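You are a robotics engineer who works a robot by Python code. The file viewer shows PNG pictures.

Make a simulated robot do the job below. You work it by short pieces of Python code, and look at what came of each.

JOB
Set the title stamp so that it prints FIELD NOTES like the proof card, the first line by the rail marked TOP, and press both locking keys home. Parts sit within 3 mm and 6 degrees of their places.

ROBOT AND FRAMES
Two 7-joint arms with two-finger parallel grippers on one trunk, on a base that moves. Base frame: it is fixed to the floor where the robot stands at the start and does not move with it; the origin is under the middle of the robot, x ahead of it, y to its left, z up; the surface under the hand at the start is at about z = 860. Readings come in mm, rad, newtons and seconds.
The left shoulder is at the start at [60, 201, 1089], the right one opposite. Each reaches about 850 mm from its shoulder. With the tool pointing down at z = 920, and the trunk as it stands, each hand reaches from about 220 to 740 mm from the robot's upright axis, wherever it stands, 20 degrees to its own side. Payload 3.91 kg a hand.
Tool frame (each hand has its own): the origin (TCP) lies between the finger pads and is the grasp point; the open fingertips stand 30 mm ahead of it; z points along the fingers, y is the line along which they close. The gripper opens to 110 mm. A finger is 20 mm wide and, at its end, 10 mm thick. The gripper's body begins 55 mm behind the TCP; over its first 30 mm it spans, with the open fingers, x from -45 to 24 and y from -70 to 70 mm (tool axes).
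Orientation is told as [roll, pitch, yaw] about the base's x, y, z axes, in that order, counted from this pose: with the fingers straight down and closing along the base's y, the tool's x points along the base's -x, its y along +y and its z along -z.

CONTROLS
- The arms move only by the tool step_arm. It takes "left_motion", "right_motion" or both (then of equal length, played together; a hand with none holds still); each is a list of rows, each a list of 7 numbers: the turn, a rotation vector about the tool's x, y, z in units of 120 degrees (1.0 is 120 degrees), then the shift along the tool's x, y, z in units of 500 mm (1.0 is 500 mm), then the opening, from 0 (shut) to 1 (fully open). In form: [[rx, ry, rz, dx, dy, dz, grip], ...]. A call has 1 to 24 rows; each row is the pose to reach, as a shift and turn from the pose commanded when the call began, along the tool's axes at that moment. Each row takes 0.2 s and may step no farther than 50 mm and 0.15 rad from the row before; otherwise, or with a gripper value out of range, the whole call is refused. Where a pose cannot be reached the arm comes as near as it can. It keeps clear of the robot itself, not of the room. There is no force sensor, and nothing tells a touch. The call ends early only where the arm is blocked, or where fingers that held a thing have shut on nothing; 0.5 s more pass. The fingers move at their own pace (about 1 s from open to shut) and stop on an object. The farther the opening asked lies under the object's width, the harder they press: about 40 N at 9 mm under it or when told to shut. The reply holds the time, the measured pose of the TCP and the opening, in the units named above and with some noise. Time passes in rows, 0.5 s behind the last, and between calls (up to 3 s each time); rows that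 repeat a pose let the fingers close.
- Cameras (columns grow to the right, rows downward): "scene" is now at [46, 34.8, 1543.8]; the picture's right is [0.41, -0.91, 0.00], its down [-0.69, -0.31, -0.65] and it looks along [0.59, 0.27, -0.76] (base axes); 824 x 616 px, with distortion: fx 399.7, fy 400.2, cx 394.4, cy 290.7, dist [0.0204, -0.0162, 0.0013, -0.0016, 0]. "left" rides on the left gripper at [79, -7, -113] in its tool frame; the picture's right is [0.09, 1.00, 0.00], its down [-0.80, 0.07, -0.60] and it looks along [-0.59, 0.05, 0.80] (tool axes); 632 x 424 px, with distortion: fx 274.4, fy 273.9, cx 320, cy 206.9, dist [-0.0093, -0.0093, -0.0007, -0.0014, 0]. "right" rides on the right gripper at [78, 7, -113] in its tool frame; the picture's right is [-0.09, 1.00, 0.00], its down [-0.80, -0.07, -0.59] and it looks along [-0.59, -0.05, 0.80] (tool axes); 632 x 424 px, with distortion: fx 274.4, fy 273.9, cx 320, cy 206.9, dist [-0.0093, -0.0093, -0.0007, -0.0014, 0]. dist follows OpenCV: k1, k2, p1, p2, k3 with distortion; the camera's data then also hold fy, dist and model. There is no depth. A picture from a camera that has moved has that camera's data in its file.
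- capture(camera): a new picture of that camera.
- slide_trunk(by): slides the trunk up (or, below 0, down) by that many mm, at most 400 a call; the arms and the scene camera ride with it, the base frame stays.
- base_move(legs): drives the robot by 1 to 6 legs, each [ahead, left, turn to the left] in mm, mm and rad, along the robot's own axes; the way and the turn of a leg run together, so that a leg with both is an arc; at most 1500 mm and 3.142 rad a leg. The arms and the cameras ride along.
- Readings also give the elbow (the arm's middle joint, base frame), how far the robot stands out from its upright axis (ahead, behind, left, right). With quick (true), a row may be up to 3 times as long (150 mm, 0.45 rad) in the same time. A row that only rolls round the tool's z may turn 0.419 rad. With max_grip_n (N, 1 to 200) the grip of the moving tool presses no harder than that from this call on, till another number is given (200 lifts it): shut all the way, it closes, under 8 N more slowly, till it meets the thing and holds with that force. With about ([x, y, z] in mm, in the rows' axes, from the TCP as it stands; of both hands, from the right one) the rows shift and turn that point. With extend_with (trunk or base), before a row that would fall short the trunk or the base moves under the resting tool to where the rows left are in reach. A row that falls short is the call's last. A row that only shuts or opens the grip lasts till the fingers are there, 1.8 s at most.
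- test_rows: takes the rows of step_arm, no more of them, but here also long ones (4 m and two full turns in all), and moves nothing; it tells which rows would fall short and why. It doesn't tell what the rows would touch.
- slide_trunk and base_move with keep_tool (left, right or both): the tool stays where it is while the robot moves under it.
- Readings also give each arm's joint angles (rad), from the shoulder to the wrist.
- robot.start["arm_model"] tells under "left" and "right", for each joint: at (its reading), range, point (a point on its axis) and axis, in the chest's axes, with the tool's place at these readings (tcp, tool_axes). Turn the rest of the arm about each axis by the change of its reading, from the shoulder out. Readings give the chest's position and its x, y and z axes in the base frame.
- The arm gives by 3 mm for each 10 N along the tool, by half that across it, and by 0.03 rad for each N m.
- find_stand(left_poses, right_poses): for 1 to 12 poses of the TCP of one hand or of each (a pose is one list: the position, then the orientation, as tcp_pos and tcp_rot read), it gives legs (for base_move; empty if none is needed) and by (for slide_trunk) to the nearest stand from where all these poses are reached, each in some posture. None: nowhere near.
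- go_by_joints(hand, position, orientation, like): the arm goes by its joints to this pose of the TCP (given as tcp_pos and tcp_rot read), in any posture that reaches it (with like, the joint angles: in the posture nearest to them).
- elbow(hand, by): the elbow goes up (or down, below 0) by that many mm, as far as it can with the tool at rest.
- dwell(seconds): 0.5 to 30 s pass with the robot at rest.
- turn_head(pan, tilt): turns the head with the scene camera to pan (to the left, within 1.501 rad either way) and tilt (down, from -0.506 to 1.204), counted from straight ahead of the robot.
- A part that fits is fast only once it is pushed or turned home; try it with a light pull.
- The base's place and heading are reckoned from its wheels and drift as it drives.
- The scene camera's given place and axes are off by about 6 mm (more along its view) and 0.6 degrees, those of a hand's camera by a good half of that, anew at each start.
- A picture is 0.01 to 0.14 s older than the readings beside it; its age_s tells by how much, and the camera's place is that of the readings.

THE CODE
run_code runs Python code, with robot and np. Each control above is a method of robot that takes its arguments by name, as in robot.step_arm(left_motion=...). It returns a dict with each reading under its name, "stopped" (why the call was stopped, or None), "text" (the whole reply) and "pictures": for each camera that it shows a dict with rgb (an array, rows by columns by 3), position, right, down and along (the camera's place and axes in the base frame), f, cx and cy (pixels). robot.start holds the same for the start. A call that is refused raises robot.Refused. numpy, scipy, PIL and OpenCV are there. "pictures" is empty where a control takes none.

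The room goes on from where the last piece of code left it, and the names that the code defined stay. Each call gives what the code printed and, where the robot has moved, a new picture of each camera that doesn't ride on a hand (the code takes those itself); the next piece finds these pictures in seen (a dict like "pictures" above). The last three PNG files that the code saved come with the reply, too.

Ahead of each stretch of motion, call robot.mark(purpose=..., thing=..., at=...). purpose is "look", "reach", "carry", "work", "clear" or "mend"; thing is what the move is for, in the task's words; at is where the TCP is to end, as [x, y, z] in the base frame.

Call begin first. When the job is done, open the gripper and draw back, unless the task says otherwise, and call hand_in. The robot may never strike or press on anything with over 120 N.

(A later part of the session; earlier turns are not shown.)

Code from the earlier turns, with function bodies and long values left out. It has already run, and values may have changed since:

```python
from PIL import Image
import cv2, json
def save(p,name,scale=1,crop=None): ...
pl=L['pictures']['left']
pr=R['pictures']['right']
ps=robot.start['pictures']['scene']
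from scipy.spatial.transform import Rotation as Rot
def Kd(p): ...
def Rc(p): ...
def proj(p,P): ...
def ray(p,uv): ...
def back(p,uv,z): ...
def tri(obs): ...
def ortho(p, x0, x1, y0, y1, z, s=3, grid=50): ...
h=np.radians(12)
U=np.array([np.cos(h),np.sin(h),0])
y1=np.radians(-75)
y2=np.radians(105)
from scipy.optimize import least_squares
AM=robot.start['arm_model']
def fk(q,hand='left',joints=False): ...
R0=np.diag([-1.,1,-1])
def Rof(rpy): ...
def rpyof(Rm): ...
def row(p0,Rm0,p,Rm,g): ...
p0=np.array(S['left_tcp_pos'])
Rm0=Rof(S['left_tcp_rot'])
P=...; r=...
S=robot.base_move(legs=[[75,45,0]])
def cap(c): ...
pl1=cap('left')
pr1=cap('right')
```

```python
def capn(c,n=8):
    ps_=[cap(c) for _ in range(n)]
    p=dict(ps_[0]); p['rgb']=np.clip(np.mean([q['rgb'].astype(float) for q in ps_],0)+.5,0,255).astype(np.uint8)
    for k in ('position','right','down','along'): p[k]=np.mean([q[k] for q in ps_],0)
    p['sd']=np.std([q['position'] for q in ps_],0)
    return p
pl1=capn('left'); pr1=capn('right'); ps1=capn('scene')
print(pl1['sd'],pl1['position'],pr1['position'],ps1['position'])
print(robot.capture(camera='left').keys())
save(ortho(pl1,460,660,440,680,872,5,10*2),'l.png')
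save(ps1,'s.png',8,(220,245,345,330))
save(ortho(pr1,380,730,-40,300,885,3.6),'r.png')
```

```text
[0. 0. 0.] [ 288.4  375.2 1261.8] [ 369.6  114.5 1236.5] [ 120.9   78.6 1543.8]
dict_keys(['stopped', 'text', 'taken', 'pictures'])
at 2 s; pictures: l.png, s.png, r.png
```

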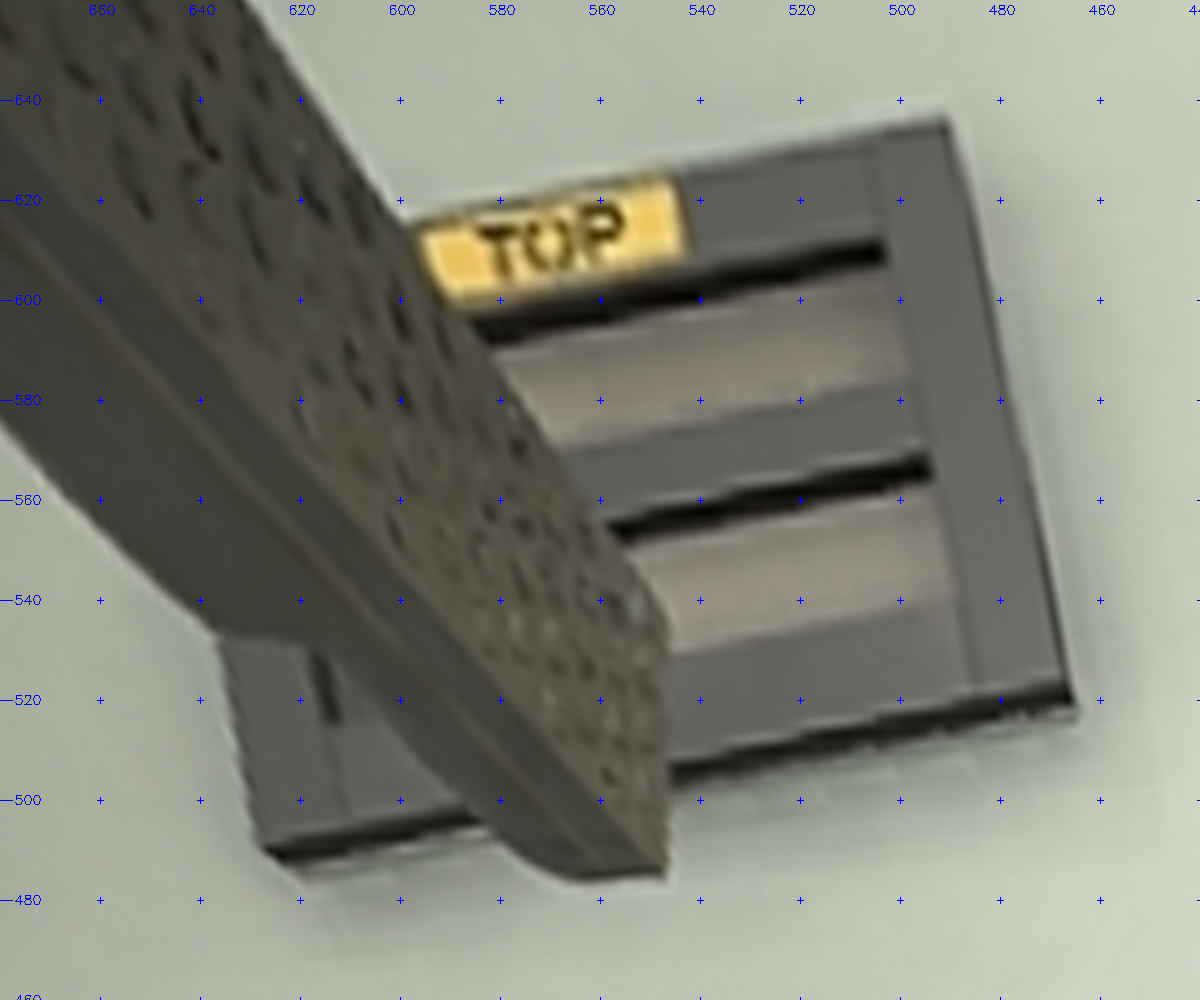

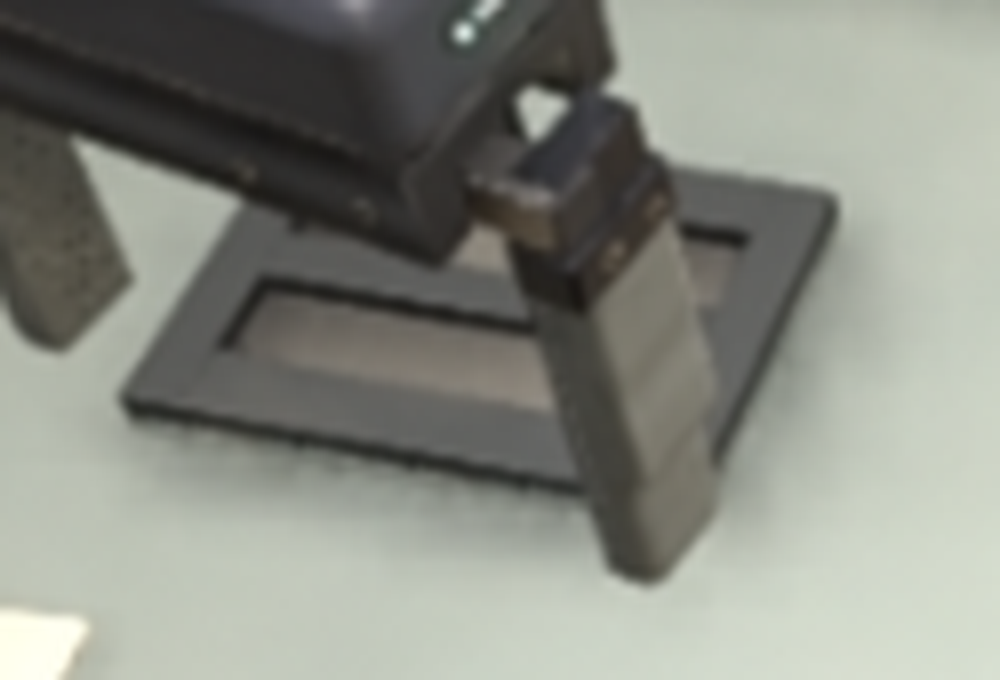

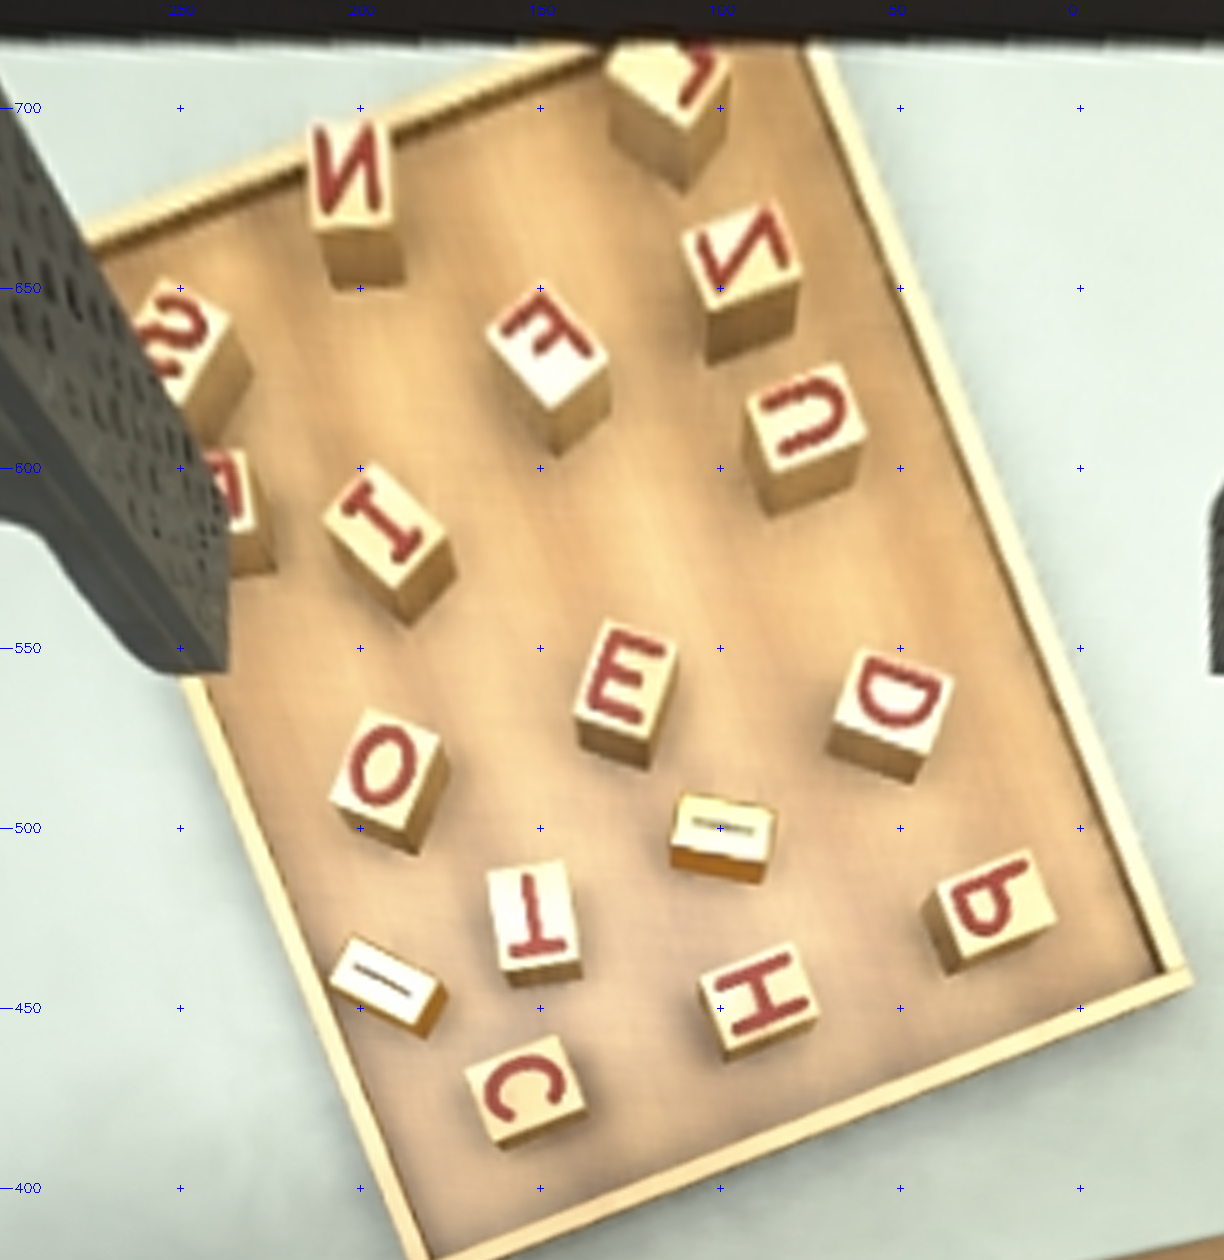

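```python
from scipy.interpolate import PchipInterpolator
CMD={h:dict(p=np.array(S[h+'_tcp_pos'],float),R=Rof([0,0,S[h+'_tcp_rot'][2]]),yaw=np.degrees(S[h+'_tcp_rot'][2]),g=110.) for h in ('left','right')}
LOG=[]
def bez(ctrl,n=400):
    c=np.array(ctrl,float); t=np.linspace(0,1,n)[:,None,None]; c=np.repeat(c[None],n,0)
    while c.shape[1]>1: c=c[:,:-1]*(1-t)+c[:,1:]*t
    return c[:,0]
def timed(path,vmax=46,wmax=0.143,ramp=2.0,nmin=2):
    # path: dense array of x,y,z,yaw(deg),grip ; returns poses per row
    d=np.maximum(np.linalg.norm(np.diff(path[:,:3],axis=0),axis=1)/vmax,np.abs(np.radians(np.diff(path[:,3])))/wmax)+1e-9
    s=np.r_[0,np.cumsum(d)]; Ltot=s[-1]
    n=max(nmin,int(np.ceil(Ltot+ramp)) if Ltot>ramp else int(np.ceil(2*np.sqrt(Ltot*ramp))))
    n=min(n,24); rp=min(ramp,n/2,max(n-Ltot,0.01)) if n==24 else min(ramp,n/2)
    t=np.linspace(0,n,2001); v=np.minimum(1,np.minimum(t,n-t)/rp); x=np.cumsum(v); x=x/x[-1]*Ltot
    ss=np.interp(np.arange(1,n+1),t,x)
    return np.stack([np.interp(ss,s,path[:,k]) for k in range(5)],1)
def cur(h='left'): c=CMD[h]; return np.r_[c['p'],c['yaw'],c['g']]
def rows_of(poses,h='left'):
    c=CMD[h]; return [row(c['p'],c['R'],q[:3],Rof([0,0,np.radians(q[3])]),q[4]) for q in poses]
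def play(poses,right=None,quiet=False,**kw):
    global S
    a={}
    if poses is not None: a['left_motion']=rows_of(poses)
    if right is not None: a['right_motion']=rows_of(right,'right')
    S=robot.step_arm(**a,**kw)
    for h,ps_ in (('left',poses),('right',right)):
        if ps_ is None: continue
        q=ps_[-1]; CMD[h]=dict(p=np.array(q[:3],float),R=Rof([0,0,np.radians(q[3])]),yaw=float(q[3]),g=float(q[4]))
    LOG.append((cur(),S['left_tcp_pos'],S['left_tcp_rot'],S['left_opening'],S['left_joint angles'],S['chest position']))
    print('n',len(poses if poses is not None else right),'cmd',cur().round(1),'meas',S['left_tcp_pos'],np.degrees(S['left_tcp_rot']).round(2),'open',S['left_opening'],'t',S['clock'],'STOP' if S['stopped'] else '',S['stopped'] or '')
    if S['stopped']: print(S['text']); raise RuntimeError('stopped')
    return S
V={}
def shot(name):
    p=cap('left'); p['cmd']=cur(); p['tcp']=np.array(S['left_tcp_pos']); p['rot']=np.array(S['left_tcp_rot']); p['open']=S['left_opening']; p['q']=np.array(S['left_joint angles']); p['chest']=np.array(S['chest position'])
    V[name]=p; return p
shot('v0')
a=cur(); b=np.array([633,149,1010,-52,48.])
PL=timed(bez([a,[520,260,1130,-30,60],[633,149,1080,-52,48],b]))
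ar=cur('right'); br=np.array([400,-230,1123,ar[3],110])
n=len(PL); tt=np.arange(1,n+1)/n; w=np.clip(tt*1.15,0,1); w=w*w*(3-2*w)
PR=ar+(br-ar)*w[:,None]
print(n,np.linalg.norm(np.diff(np.vstack([ar,PR])[:,:3],axis=0),axis=1).max())
print(robot.test_rows(left_motion=rows_of(PL),right_motion=rows_of(PR,'right'))['text'])
```

```text
11 53.03162717054573
every row is in reach
at 2 s; pictures: scene
```

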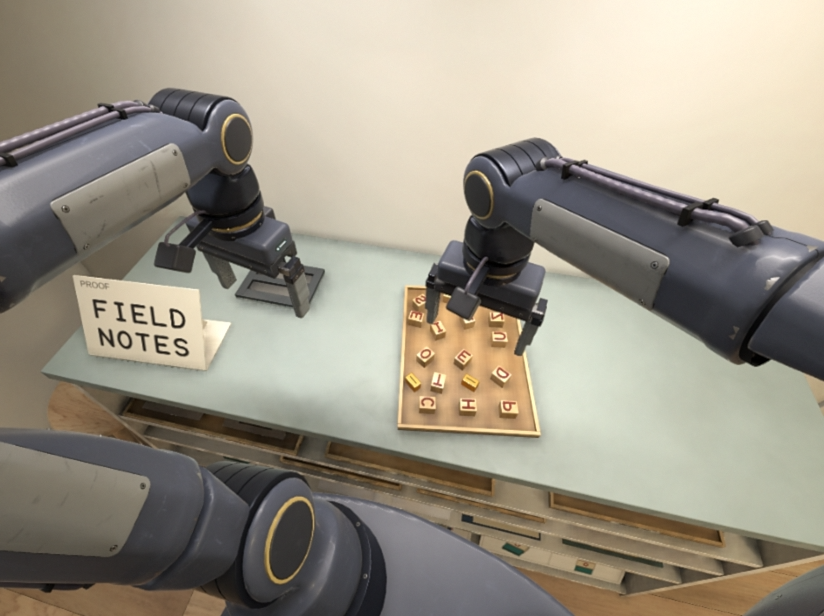

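```python
w=tt*tt*(3-2*tt); PR=ar+(br-ar)*w[:,None]
print(np.linalg.norm(np.diff(np.vstack([ar,PR])[:,:3],axis=0),axis=1).max())
robot.mark(purpose="reach",thing="letter F",at=[633,149,906])
play(PL,PR); print(S['text'])
p=shot('F1'); save(p,'l.png',2); save(ortho(p,450,760,-20,310,885,3.5),'o.png')
ps2=cap('scene'); save(ps2,'s.png',8,(220,245,345,330))
```

```text
46.317898904357854
n 11 cmd [ 633.  149. 1010.  -52.   48.] meas [632.2, 149.4, 1010.2] [  0.17   0.17 -51.57] open 49.6 t 4.8  
clock: 4.8
left_tcp_pos: [632.2, 149.4, 1010.2]
left_tcp_rot: [0.003, 0.003, -0.9]
left_opening: 49.6
left_joint angles: [-0.12, 0.805, 0.251, 1.281, -0.55, 1.241, -0.367]
left_elbow: [377.3, 296.0, 1321.5]
right_tcp_pos: [399.6, -229.3, 1124.2]
right_tcp_rot: [-0.002, 0.002, 0.002]
right_opening: 109.9
right_joint angles: [-0.389, -0.12, -0.297, 1.958, -0.394, 1.351, 0.192]
right_elbow: [97.6, -284.5, 1400.1]
left joints allow a turn about the tool's z of: [2.793, -4.189]
right joints allow a turn about the tool's z of: [2.793, -3.142]
trunk travel left (down, up): [-533.0, 57.0]
robot x, y, heading: [77.2, 41.9, 0.002]
stands out: [617.0, 287.0, 329.0, 399.0]
chest position: [76.8, 44.1, 1089.3]
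chest axes: [[1.0, 0.0013, -0.0017], [-0.0013, 1.0, 0.0004], [0.0017, -0.0004, 1.0]]
head pan, tilt: [0.422, 0.859]
at 5 s; pictures: scene, l.png, o.png, s.png
```

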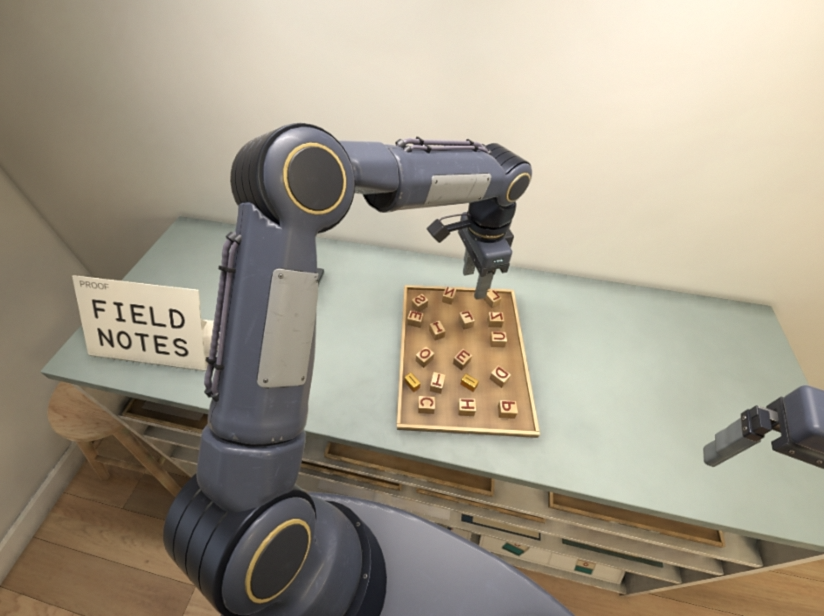

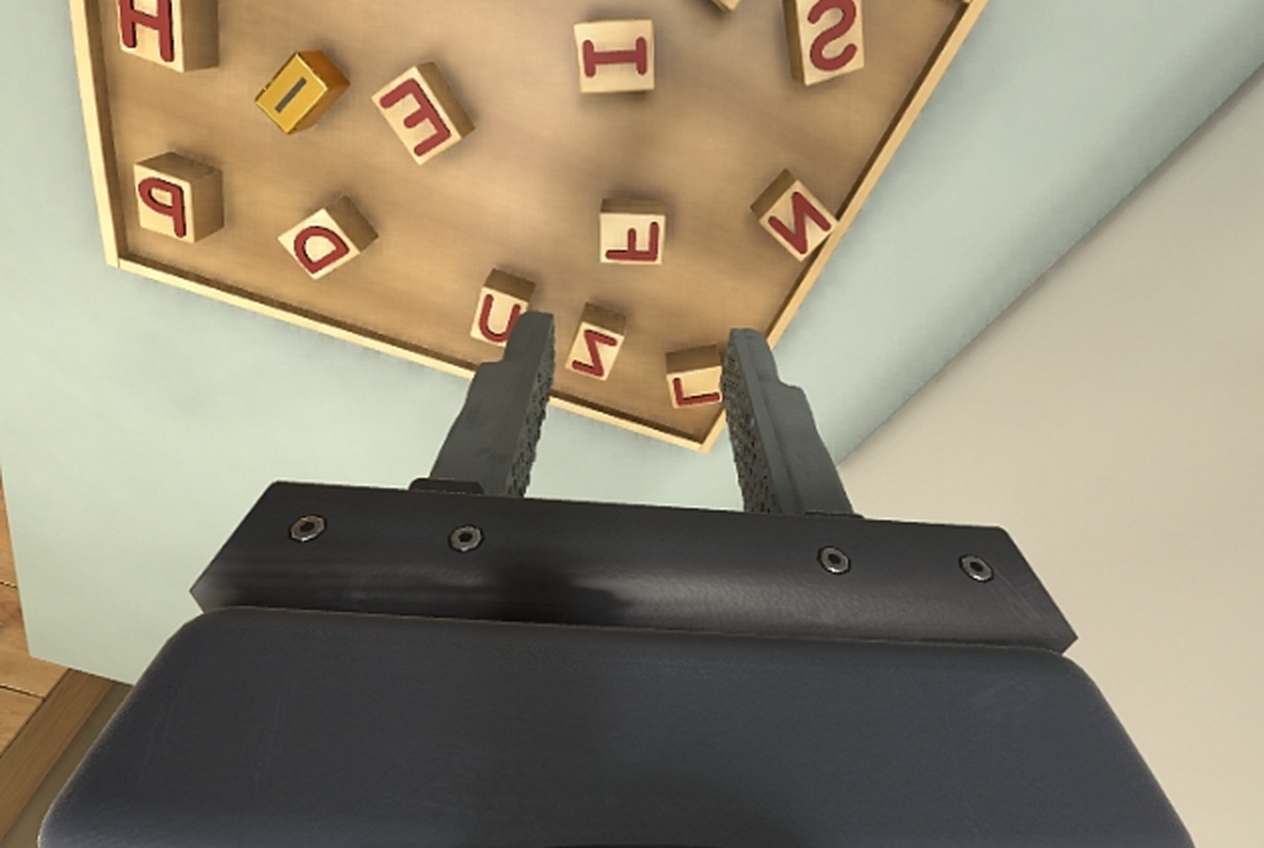

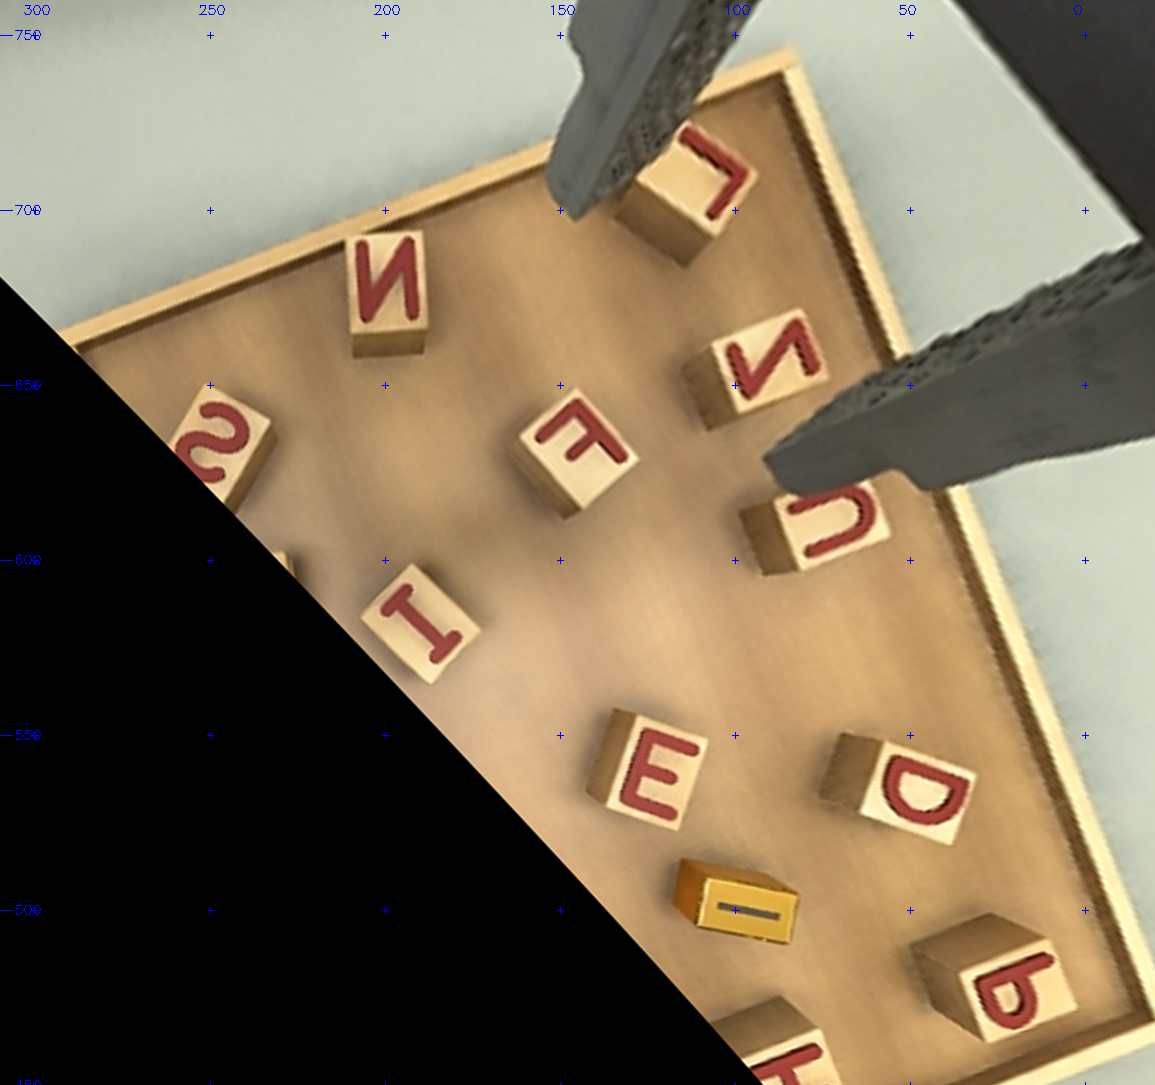

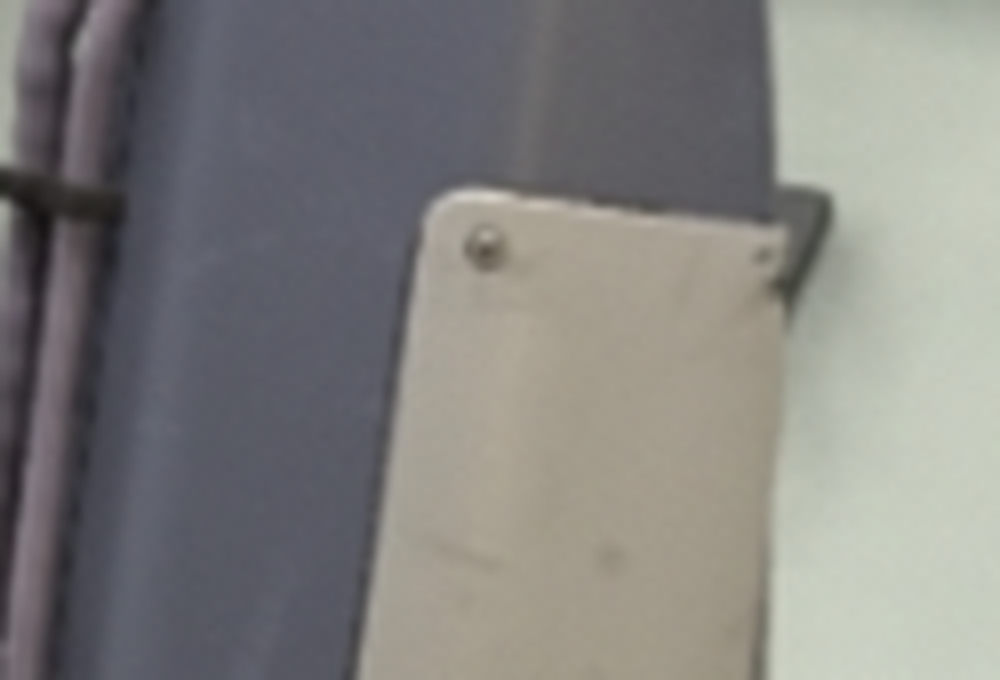

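```python
from scipy.ndimage import map_coordinates, gaussian_filter
def rect(x,y,th,w,l,z):
    t=np.radians(th); u=np.array([np.cos(t),np.sin(t),0]); v=np.array([-np.sin(t),np.cos(t),0]); c=np.array([x,y,z],float)
    return np.array([c+u*l/2-v*w/2,c+u*l/2+v*w/2,c-u*l/2+v*w/2,c-u*l/2-v*w/2])
def edge_pts(p,A,B,rng=2.5,n=12,t0=.12,t1=.88,thr=4,ch=None):
    t=np.linspace(t0,t1,n); P=A+(B-A)*t[:,None]; uv=proj(p,P); d=proj(p,P+(B-A)*1e-3)-uv; d/=np.linalg.norm(d,axis=1)[:,None]+1e-12
    nn=np.c_[-d[:,1],d[:,0]]; s=np.arange(-rng-1,rng+1.01,.1); out=[]
    if 'fl' not in p: p['fl']=p['rgb'].astype(np.float32)
    H,W=p['rgb'].shape[:2]
    for i in range(n):
        if not(3<uv[i,0]<W-4 and 3<uv[i,1]<H-4): continue
        if 'mask' in p and p['mask'][int(uv[i,1]+.5),int(uv[i,0]+.5)]: continue
        g=(uv[i]+s[None,:,None]*nn[i]+np.array([-1,-.5,0,.5,1])[:,None,None]*d[i]).astype(np.float32)
        pr_=cv2.remap(p['fl'],g[...,0],g[...,1],cv2.INTER_CUBIC).mean(0)
        gr=gaussian_filter(pr_,(4,0),order=(1,0))*10
        gr=np.linalg.norm(gr,axis=1) if ch is None else np.abs(gr@np.array(ch))
        gw=(gr*np.exp(-(s/(1.3*rng))**2))[10:-10]; k=np.argmax(gw)+10
        while 0<k<len(s)-1 and gr[k+1]>gr[k]: k+=1
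        while 0<k<len(s)-1 and gr[k-1]>gr[k]: k-=1
        if gr[k]>thr and abs(s[k])<=rng: out.append((t[i],uv[i]+s[k]*nn[i],nn[i]))
    return out
def draw(p,polys,name,crop=None,s=6,pts=None,ret=False):
    if crop is None:
        uv=np.vstack([proj(p,q) for q in polys]); crop=(int(max(0,uv[:,0].min()-25)),int(max(0,uv[:,1].min()-25)),int(uv[:,0].max()+25),int(uv[:,1].max()+25))
    im=p['rgb'][crop[1]:crop[3],crop[0]:crop[2]]; im=cv2.resize(im,None,fx=s,fy=s,interpolation=cv2.INTER_CUBIC)
    f=lambda uv:((uv-np.array(crop[:2])+.5)*s-.5)
    for q in polys:
        q=np.vstack([np.linspace(q[i],q[(i+1)%len(q)],8) for i in range(len(q))])
        cv2.polylines(im,[np.round(f(proj(p,q))*16).astype(np.int32)],True,(0,255,0),1,cv2.LINE_AA,4)
    if pts is not None:
        for u in pts: cv2.circle(im,tuple(np.round(f(u)).astype(int).tolist()),1,(0,0,255),-1)
    if ret: return im
    Image.fromarray(im).save(name)
def fit_rect(p,x,y,th,w,l,z,free=(0,1,2,3,4),rngs=(3,2,1.2),edges=(0,1,2,3)):
    v=np.array([x,y,th,w,l,z],float); fr=list(free)
    for rng in rngs:
        C=rect(*v); ob=[(i,)+o for i in edges for o in edge_pts(p,C[i],C[(i+1)%4],rng)]
        I=np.array([o[0] for o in ob]); T=np.array([o[1] for o in ob]); UV=np.array([o[2] for o in ob]); N=np.array([o[3] for o in ob])
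        def res(a):
            vv=v.copy(); vv[fr]=a; C=rect(*vv); P=C[I]+(C[(I+1)%4]-C[I])*T[:,None]
            return ((proj(p,P)-UV)*N).sum(1)
        r=least_squares(res,v[fr],loss='cauchy',f_scale=.3); v[fr]=r.x
    return v,np.median(np.abs(r.fun)),UV
p=V['F1']
init=dict(F=(631.5,145,43),I=(582,190,41),N=(680,199.5,3),E1=(540,122,162),D=(534.5,47.5,70),Z=(657,90,110),P=(478,20,110),S=(633,248,-35))
polys=[];pts=[]
for k,q in init.items():
    v,e,uv=fit_rect(p,*q,21.5,27.5,885); print(k,v.round(2),round(e,2)); polys.append(rect(*v)); pts+=list(uv)
v,e,uv=fit_rect(p,499.5,96.5,80,14,27,885); print('K2',v.round(2),e); polys.append(rect(*v)); pts+=list(uv)
draw(p,polys,'l.png',s=4,pts=pts)
p=V['v0']; polys=[];pts=[]
for k,q in dict(E1=(542,124.5,162),D=(537,49.5,70),P=(481,21,110),S=(635,250,-35),E2=(593,243,98),T=(477,153,188)).items():
    v,e,uv=fit_rect(p,*q,21.5,27.5,885,rngs=(2,1.2,1)); print(k,v.round(2),round(e,2)); polys.append(rect(*v)); pts+=list(uv)
draw(p,polys,'o.png',s=5,pts=pts)
for k in V:
    p=V[k]; Rm=Rof(p['rot']); print(k,Rm.T@(p['position']-p['tcp']),(Rc(p)@Rm).round(4).tolist())
```

```text
F [631.58 145.03  41.23  20.32  27.62 885.  ] 0.02
I [582.56 190.61  45.76  21.78  25.82 885.  ] 0.1
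N [679.4  199.51   3.79  22.12  28.03 885.  ] 0.09
E1 [540.08 121.83 160.77  21.7   25.52 885.  ] 0.07
D [533.5   48.13  70.72  21.9   26.84 885.  ] 0.03
Z [656.72  90.62 111.57  21.8   26.55 885.  ] 0.08
P [476.87  19.18 111.73  22.04  27.78 885.  ] 0.07
S [659.99 233.71 -29.08  21.91 -33.8  885.  ] 0.07
K2 [500.01  96.46  79.12  13.79  26.31 885.  ] 0.09020311612324365
E1 [540.3  125.92 159.84  21.73  26.87 885.  ] 0.02
D [535.96  50.03  67.28  17.15  25.39 885.  ] 0.09
P [479.9   21.92 112.54  21.71  24.37 885.  ] 0.08
S [632.2  250.34 -30.75  18.65  26.48 885.  ] 0.09
E2 [590.05 244.09  98.85  20.16  26.22 885.  ] 0.03
T [475.62 151.22 188.41  21.99  27.83 885.  ] 0.08
v0 [  77.613   -7.513 -112.715] [[0.0904, 0.9959, -0.0003], [-0.8003, 0.0724, -0.5952], [-0.5928, 0.054, 0.8035]]
F1 [  76.514   -6.362 -113.991] [[0.0871, 0.9962, 0.0013], [-0.802, 0.0709, -0.593], [-0.5909, 0.0506, 0.8052]]
at 5 s; pictures: l.png, o.png
```

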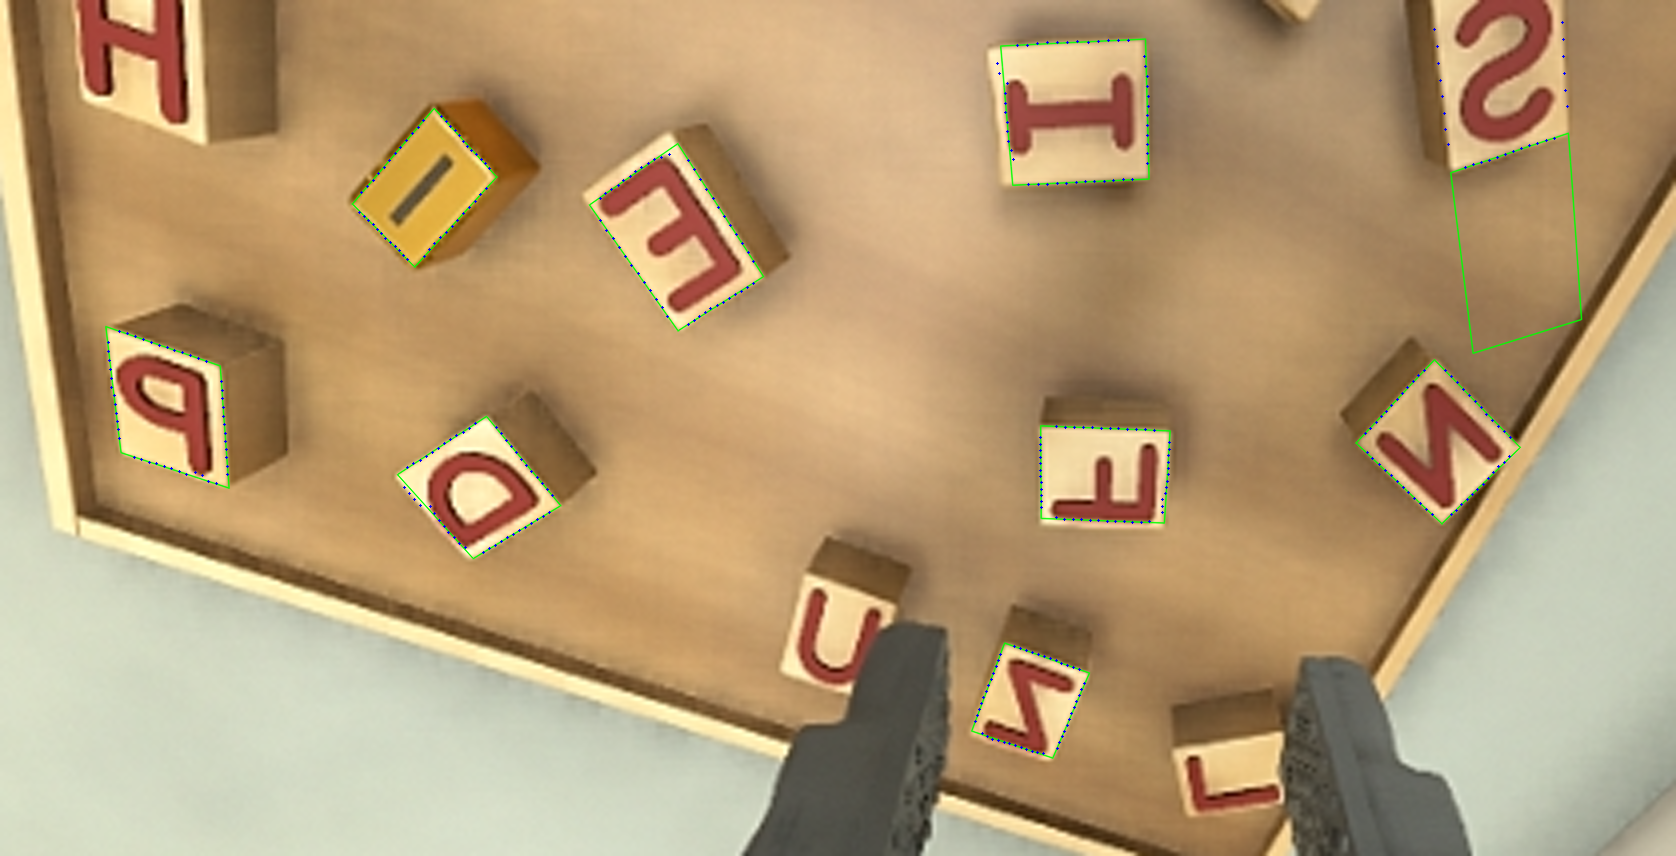

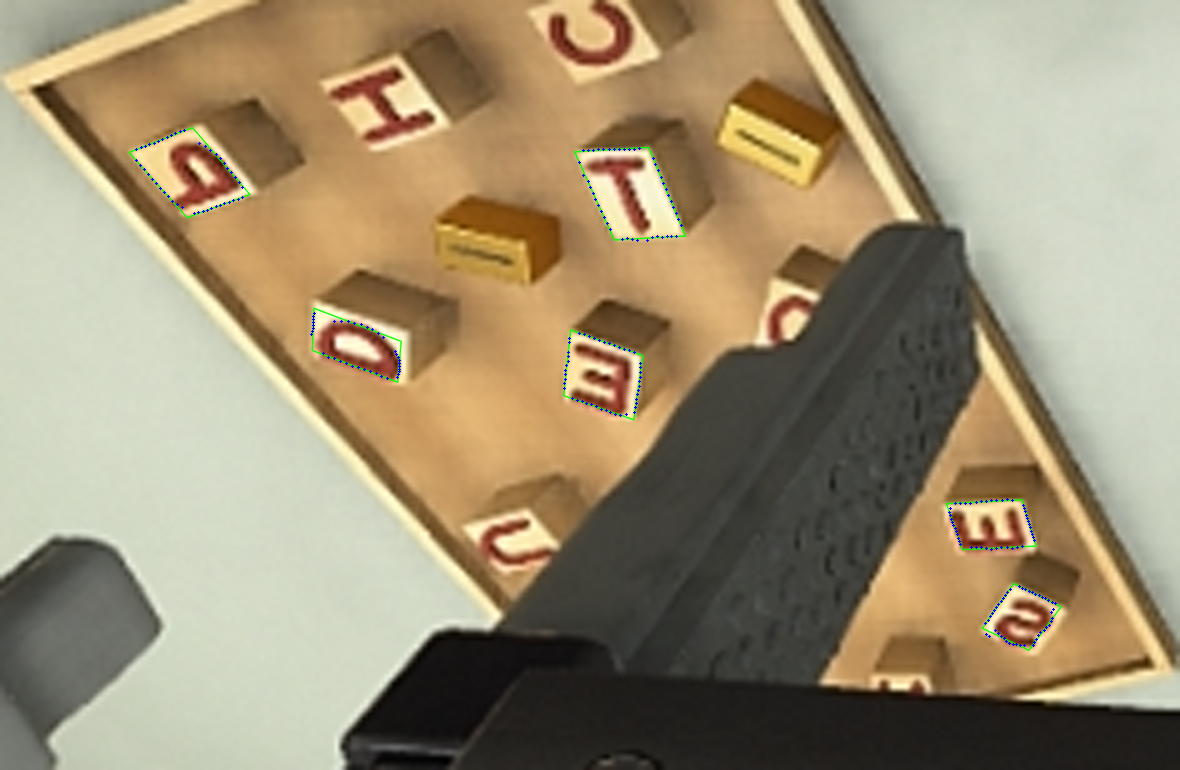

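```python
def goto(*ctrl,**kw):
    tk={k:kw.pop(k) for k in ('vmax','wmax','ramp','nmin') if k in kw}
    return play(timed(bez([cur()]+[np.array(c,float) for c in ctrl]),**tk),**kw)
goto([631.6,145,935,-48.8,44])
p=shot('F2'); save(p,'l.png',2)
def tool2w(p,P): return p['tcp']+np.array(P,float)@Rof(p['rot']).T
o=p['open']/2
polys=[tool2w(p,[[10,s*o,30],[-10,s*o,30],[-10,s*o,0],[10,s*o,0]]) for s in (1,-1)]+[rect(631.6,145,41.2,22,28,885)]
draw(p,polys,'o.png',s=6)
```

```text
n 4 cmd [631.6 145.  935.  -48.8  44. ] meas [629.4, 143.6, 936.1] [ -0.11   0.29 -48.87] open 43.5 t 6.0
at 6 s; pictures: scene, l.png, o.png
```

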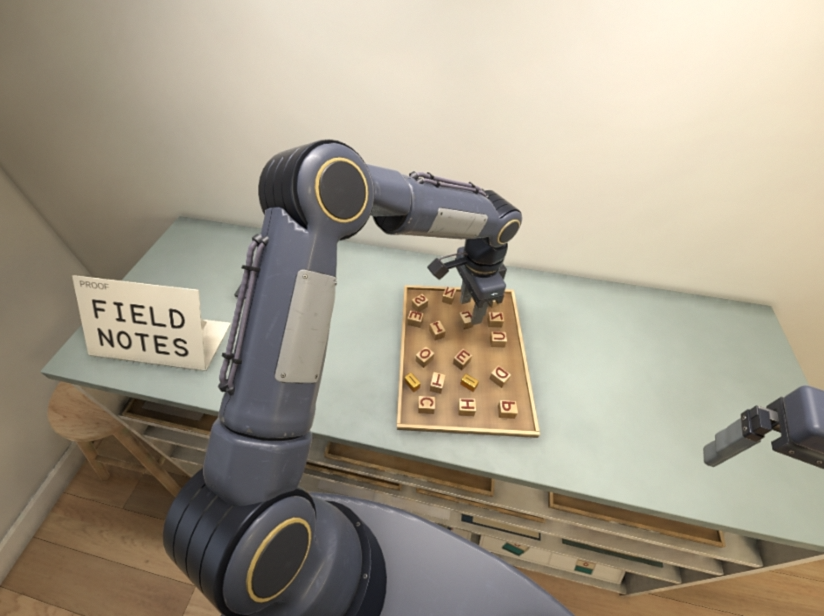

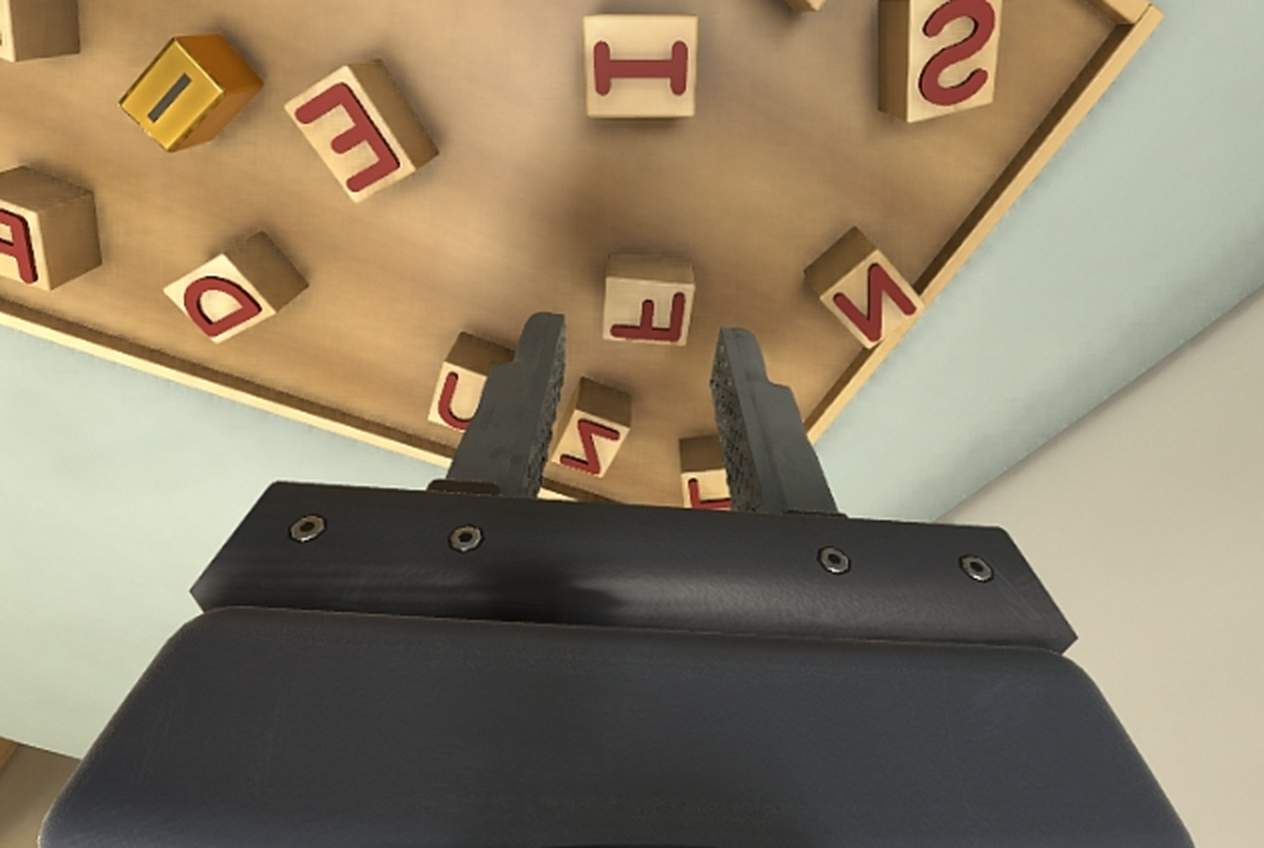

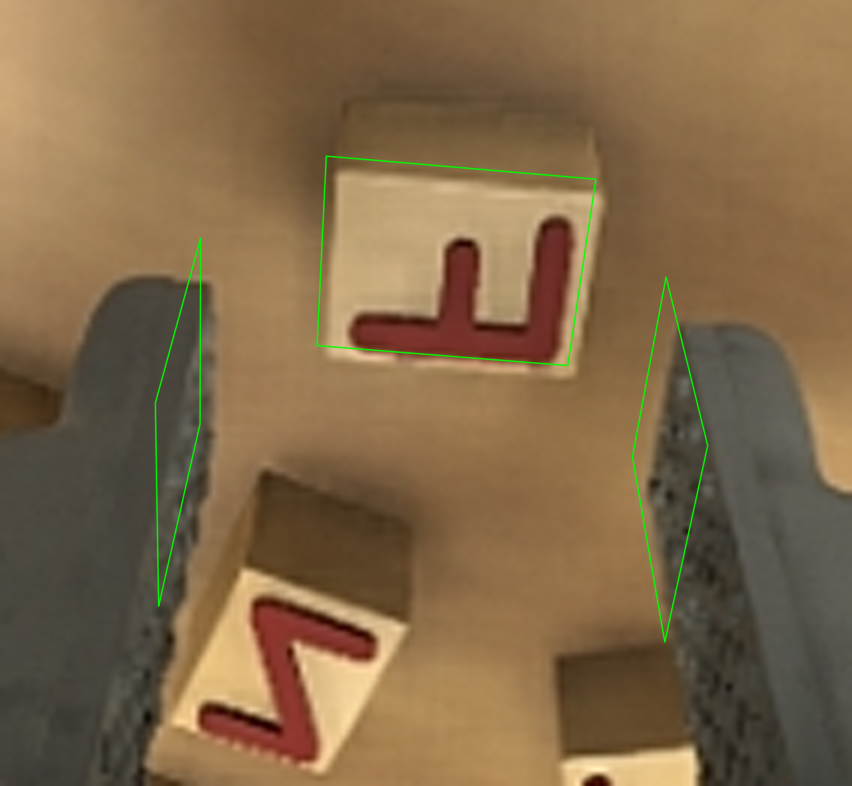

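```python
def zoom(p,cx,cy,r=14,s=14,gam=1):
    x0,y0=int(cx-r),int(cy-r); im=p['rgb'][max(y0,0):y0+2*r,x0:x0+2*r]; y0=max(y0,0)
    im=(255*(im/255.)**gam).astype(np.uint8)
    im=cv2.resize(im,None,fx=s,fy=s,interpolation=cv2.INTER_CUBIC)
    for x in range(x0,x0+2*r):
        if x%5==0:
            c=int((x-x0+.5)*s); cv2.putText(im,str(x),(c-12,12),0,.4,(0,255,255),1)
            for y in range(y0,y0+2*r):
                if y%5==0: cv2.circle(im,(c,int((y-y0+.5)*s)),1,(0,255,255),-1)
    for y in range(y0,y0+2*r):
        if y%5==0: cv2.putText(im,str(y),(0,int((y-y0+.5)*s)+4),0,.4,(0,255,255),1)
    return im
ims=[np.hstack([zoom(V[k],*a,r=26,s=11,gam=.7),zoom(V[k],*b,r=26,s=11,gam=.7)]) for k,a,b in (('v0',(218,168),(416,184)),('F2',(279,172),(362,180)))]
Image.fromarray(np.vstack(ims)).save('l.png')
Image.fromarray(zoom(V['F2'],95,46,r=42,s=12)).save('o.png')
for k in V:
    p=V[k]; Rm=Rof(p['rot']); Rk=Rof([0,0,np.radians(p['cmd'][3])]); P,T=fk(p['q']); print(k,Rm.T@(p['position']-p['tcp']),Rk.T@(p['position']-p['cmd'][:3]),T.T@(p['position']-P-[76.5,44.5,1089]),p['age_s'])
```

```text
v0 [  77.613   -7.513 -112.715] [  77.5   -7.4 -112.8] [  76.834   -5.104 -110.062] 0.039
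F1 [  76.514   -6.362 -113.991] [  76.926   -7.664 -114.4  ] [  76.091   -5.636 -111.081] 0.025
F2 [  76.675   -5.447 -111.207] [  76.52    -7.705 -112.7  ] [  76.21    -4.583 -109.158] 0.047
at 6 s; pictures: l.png, o.png
```

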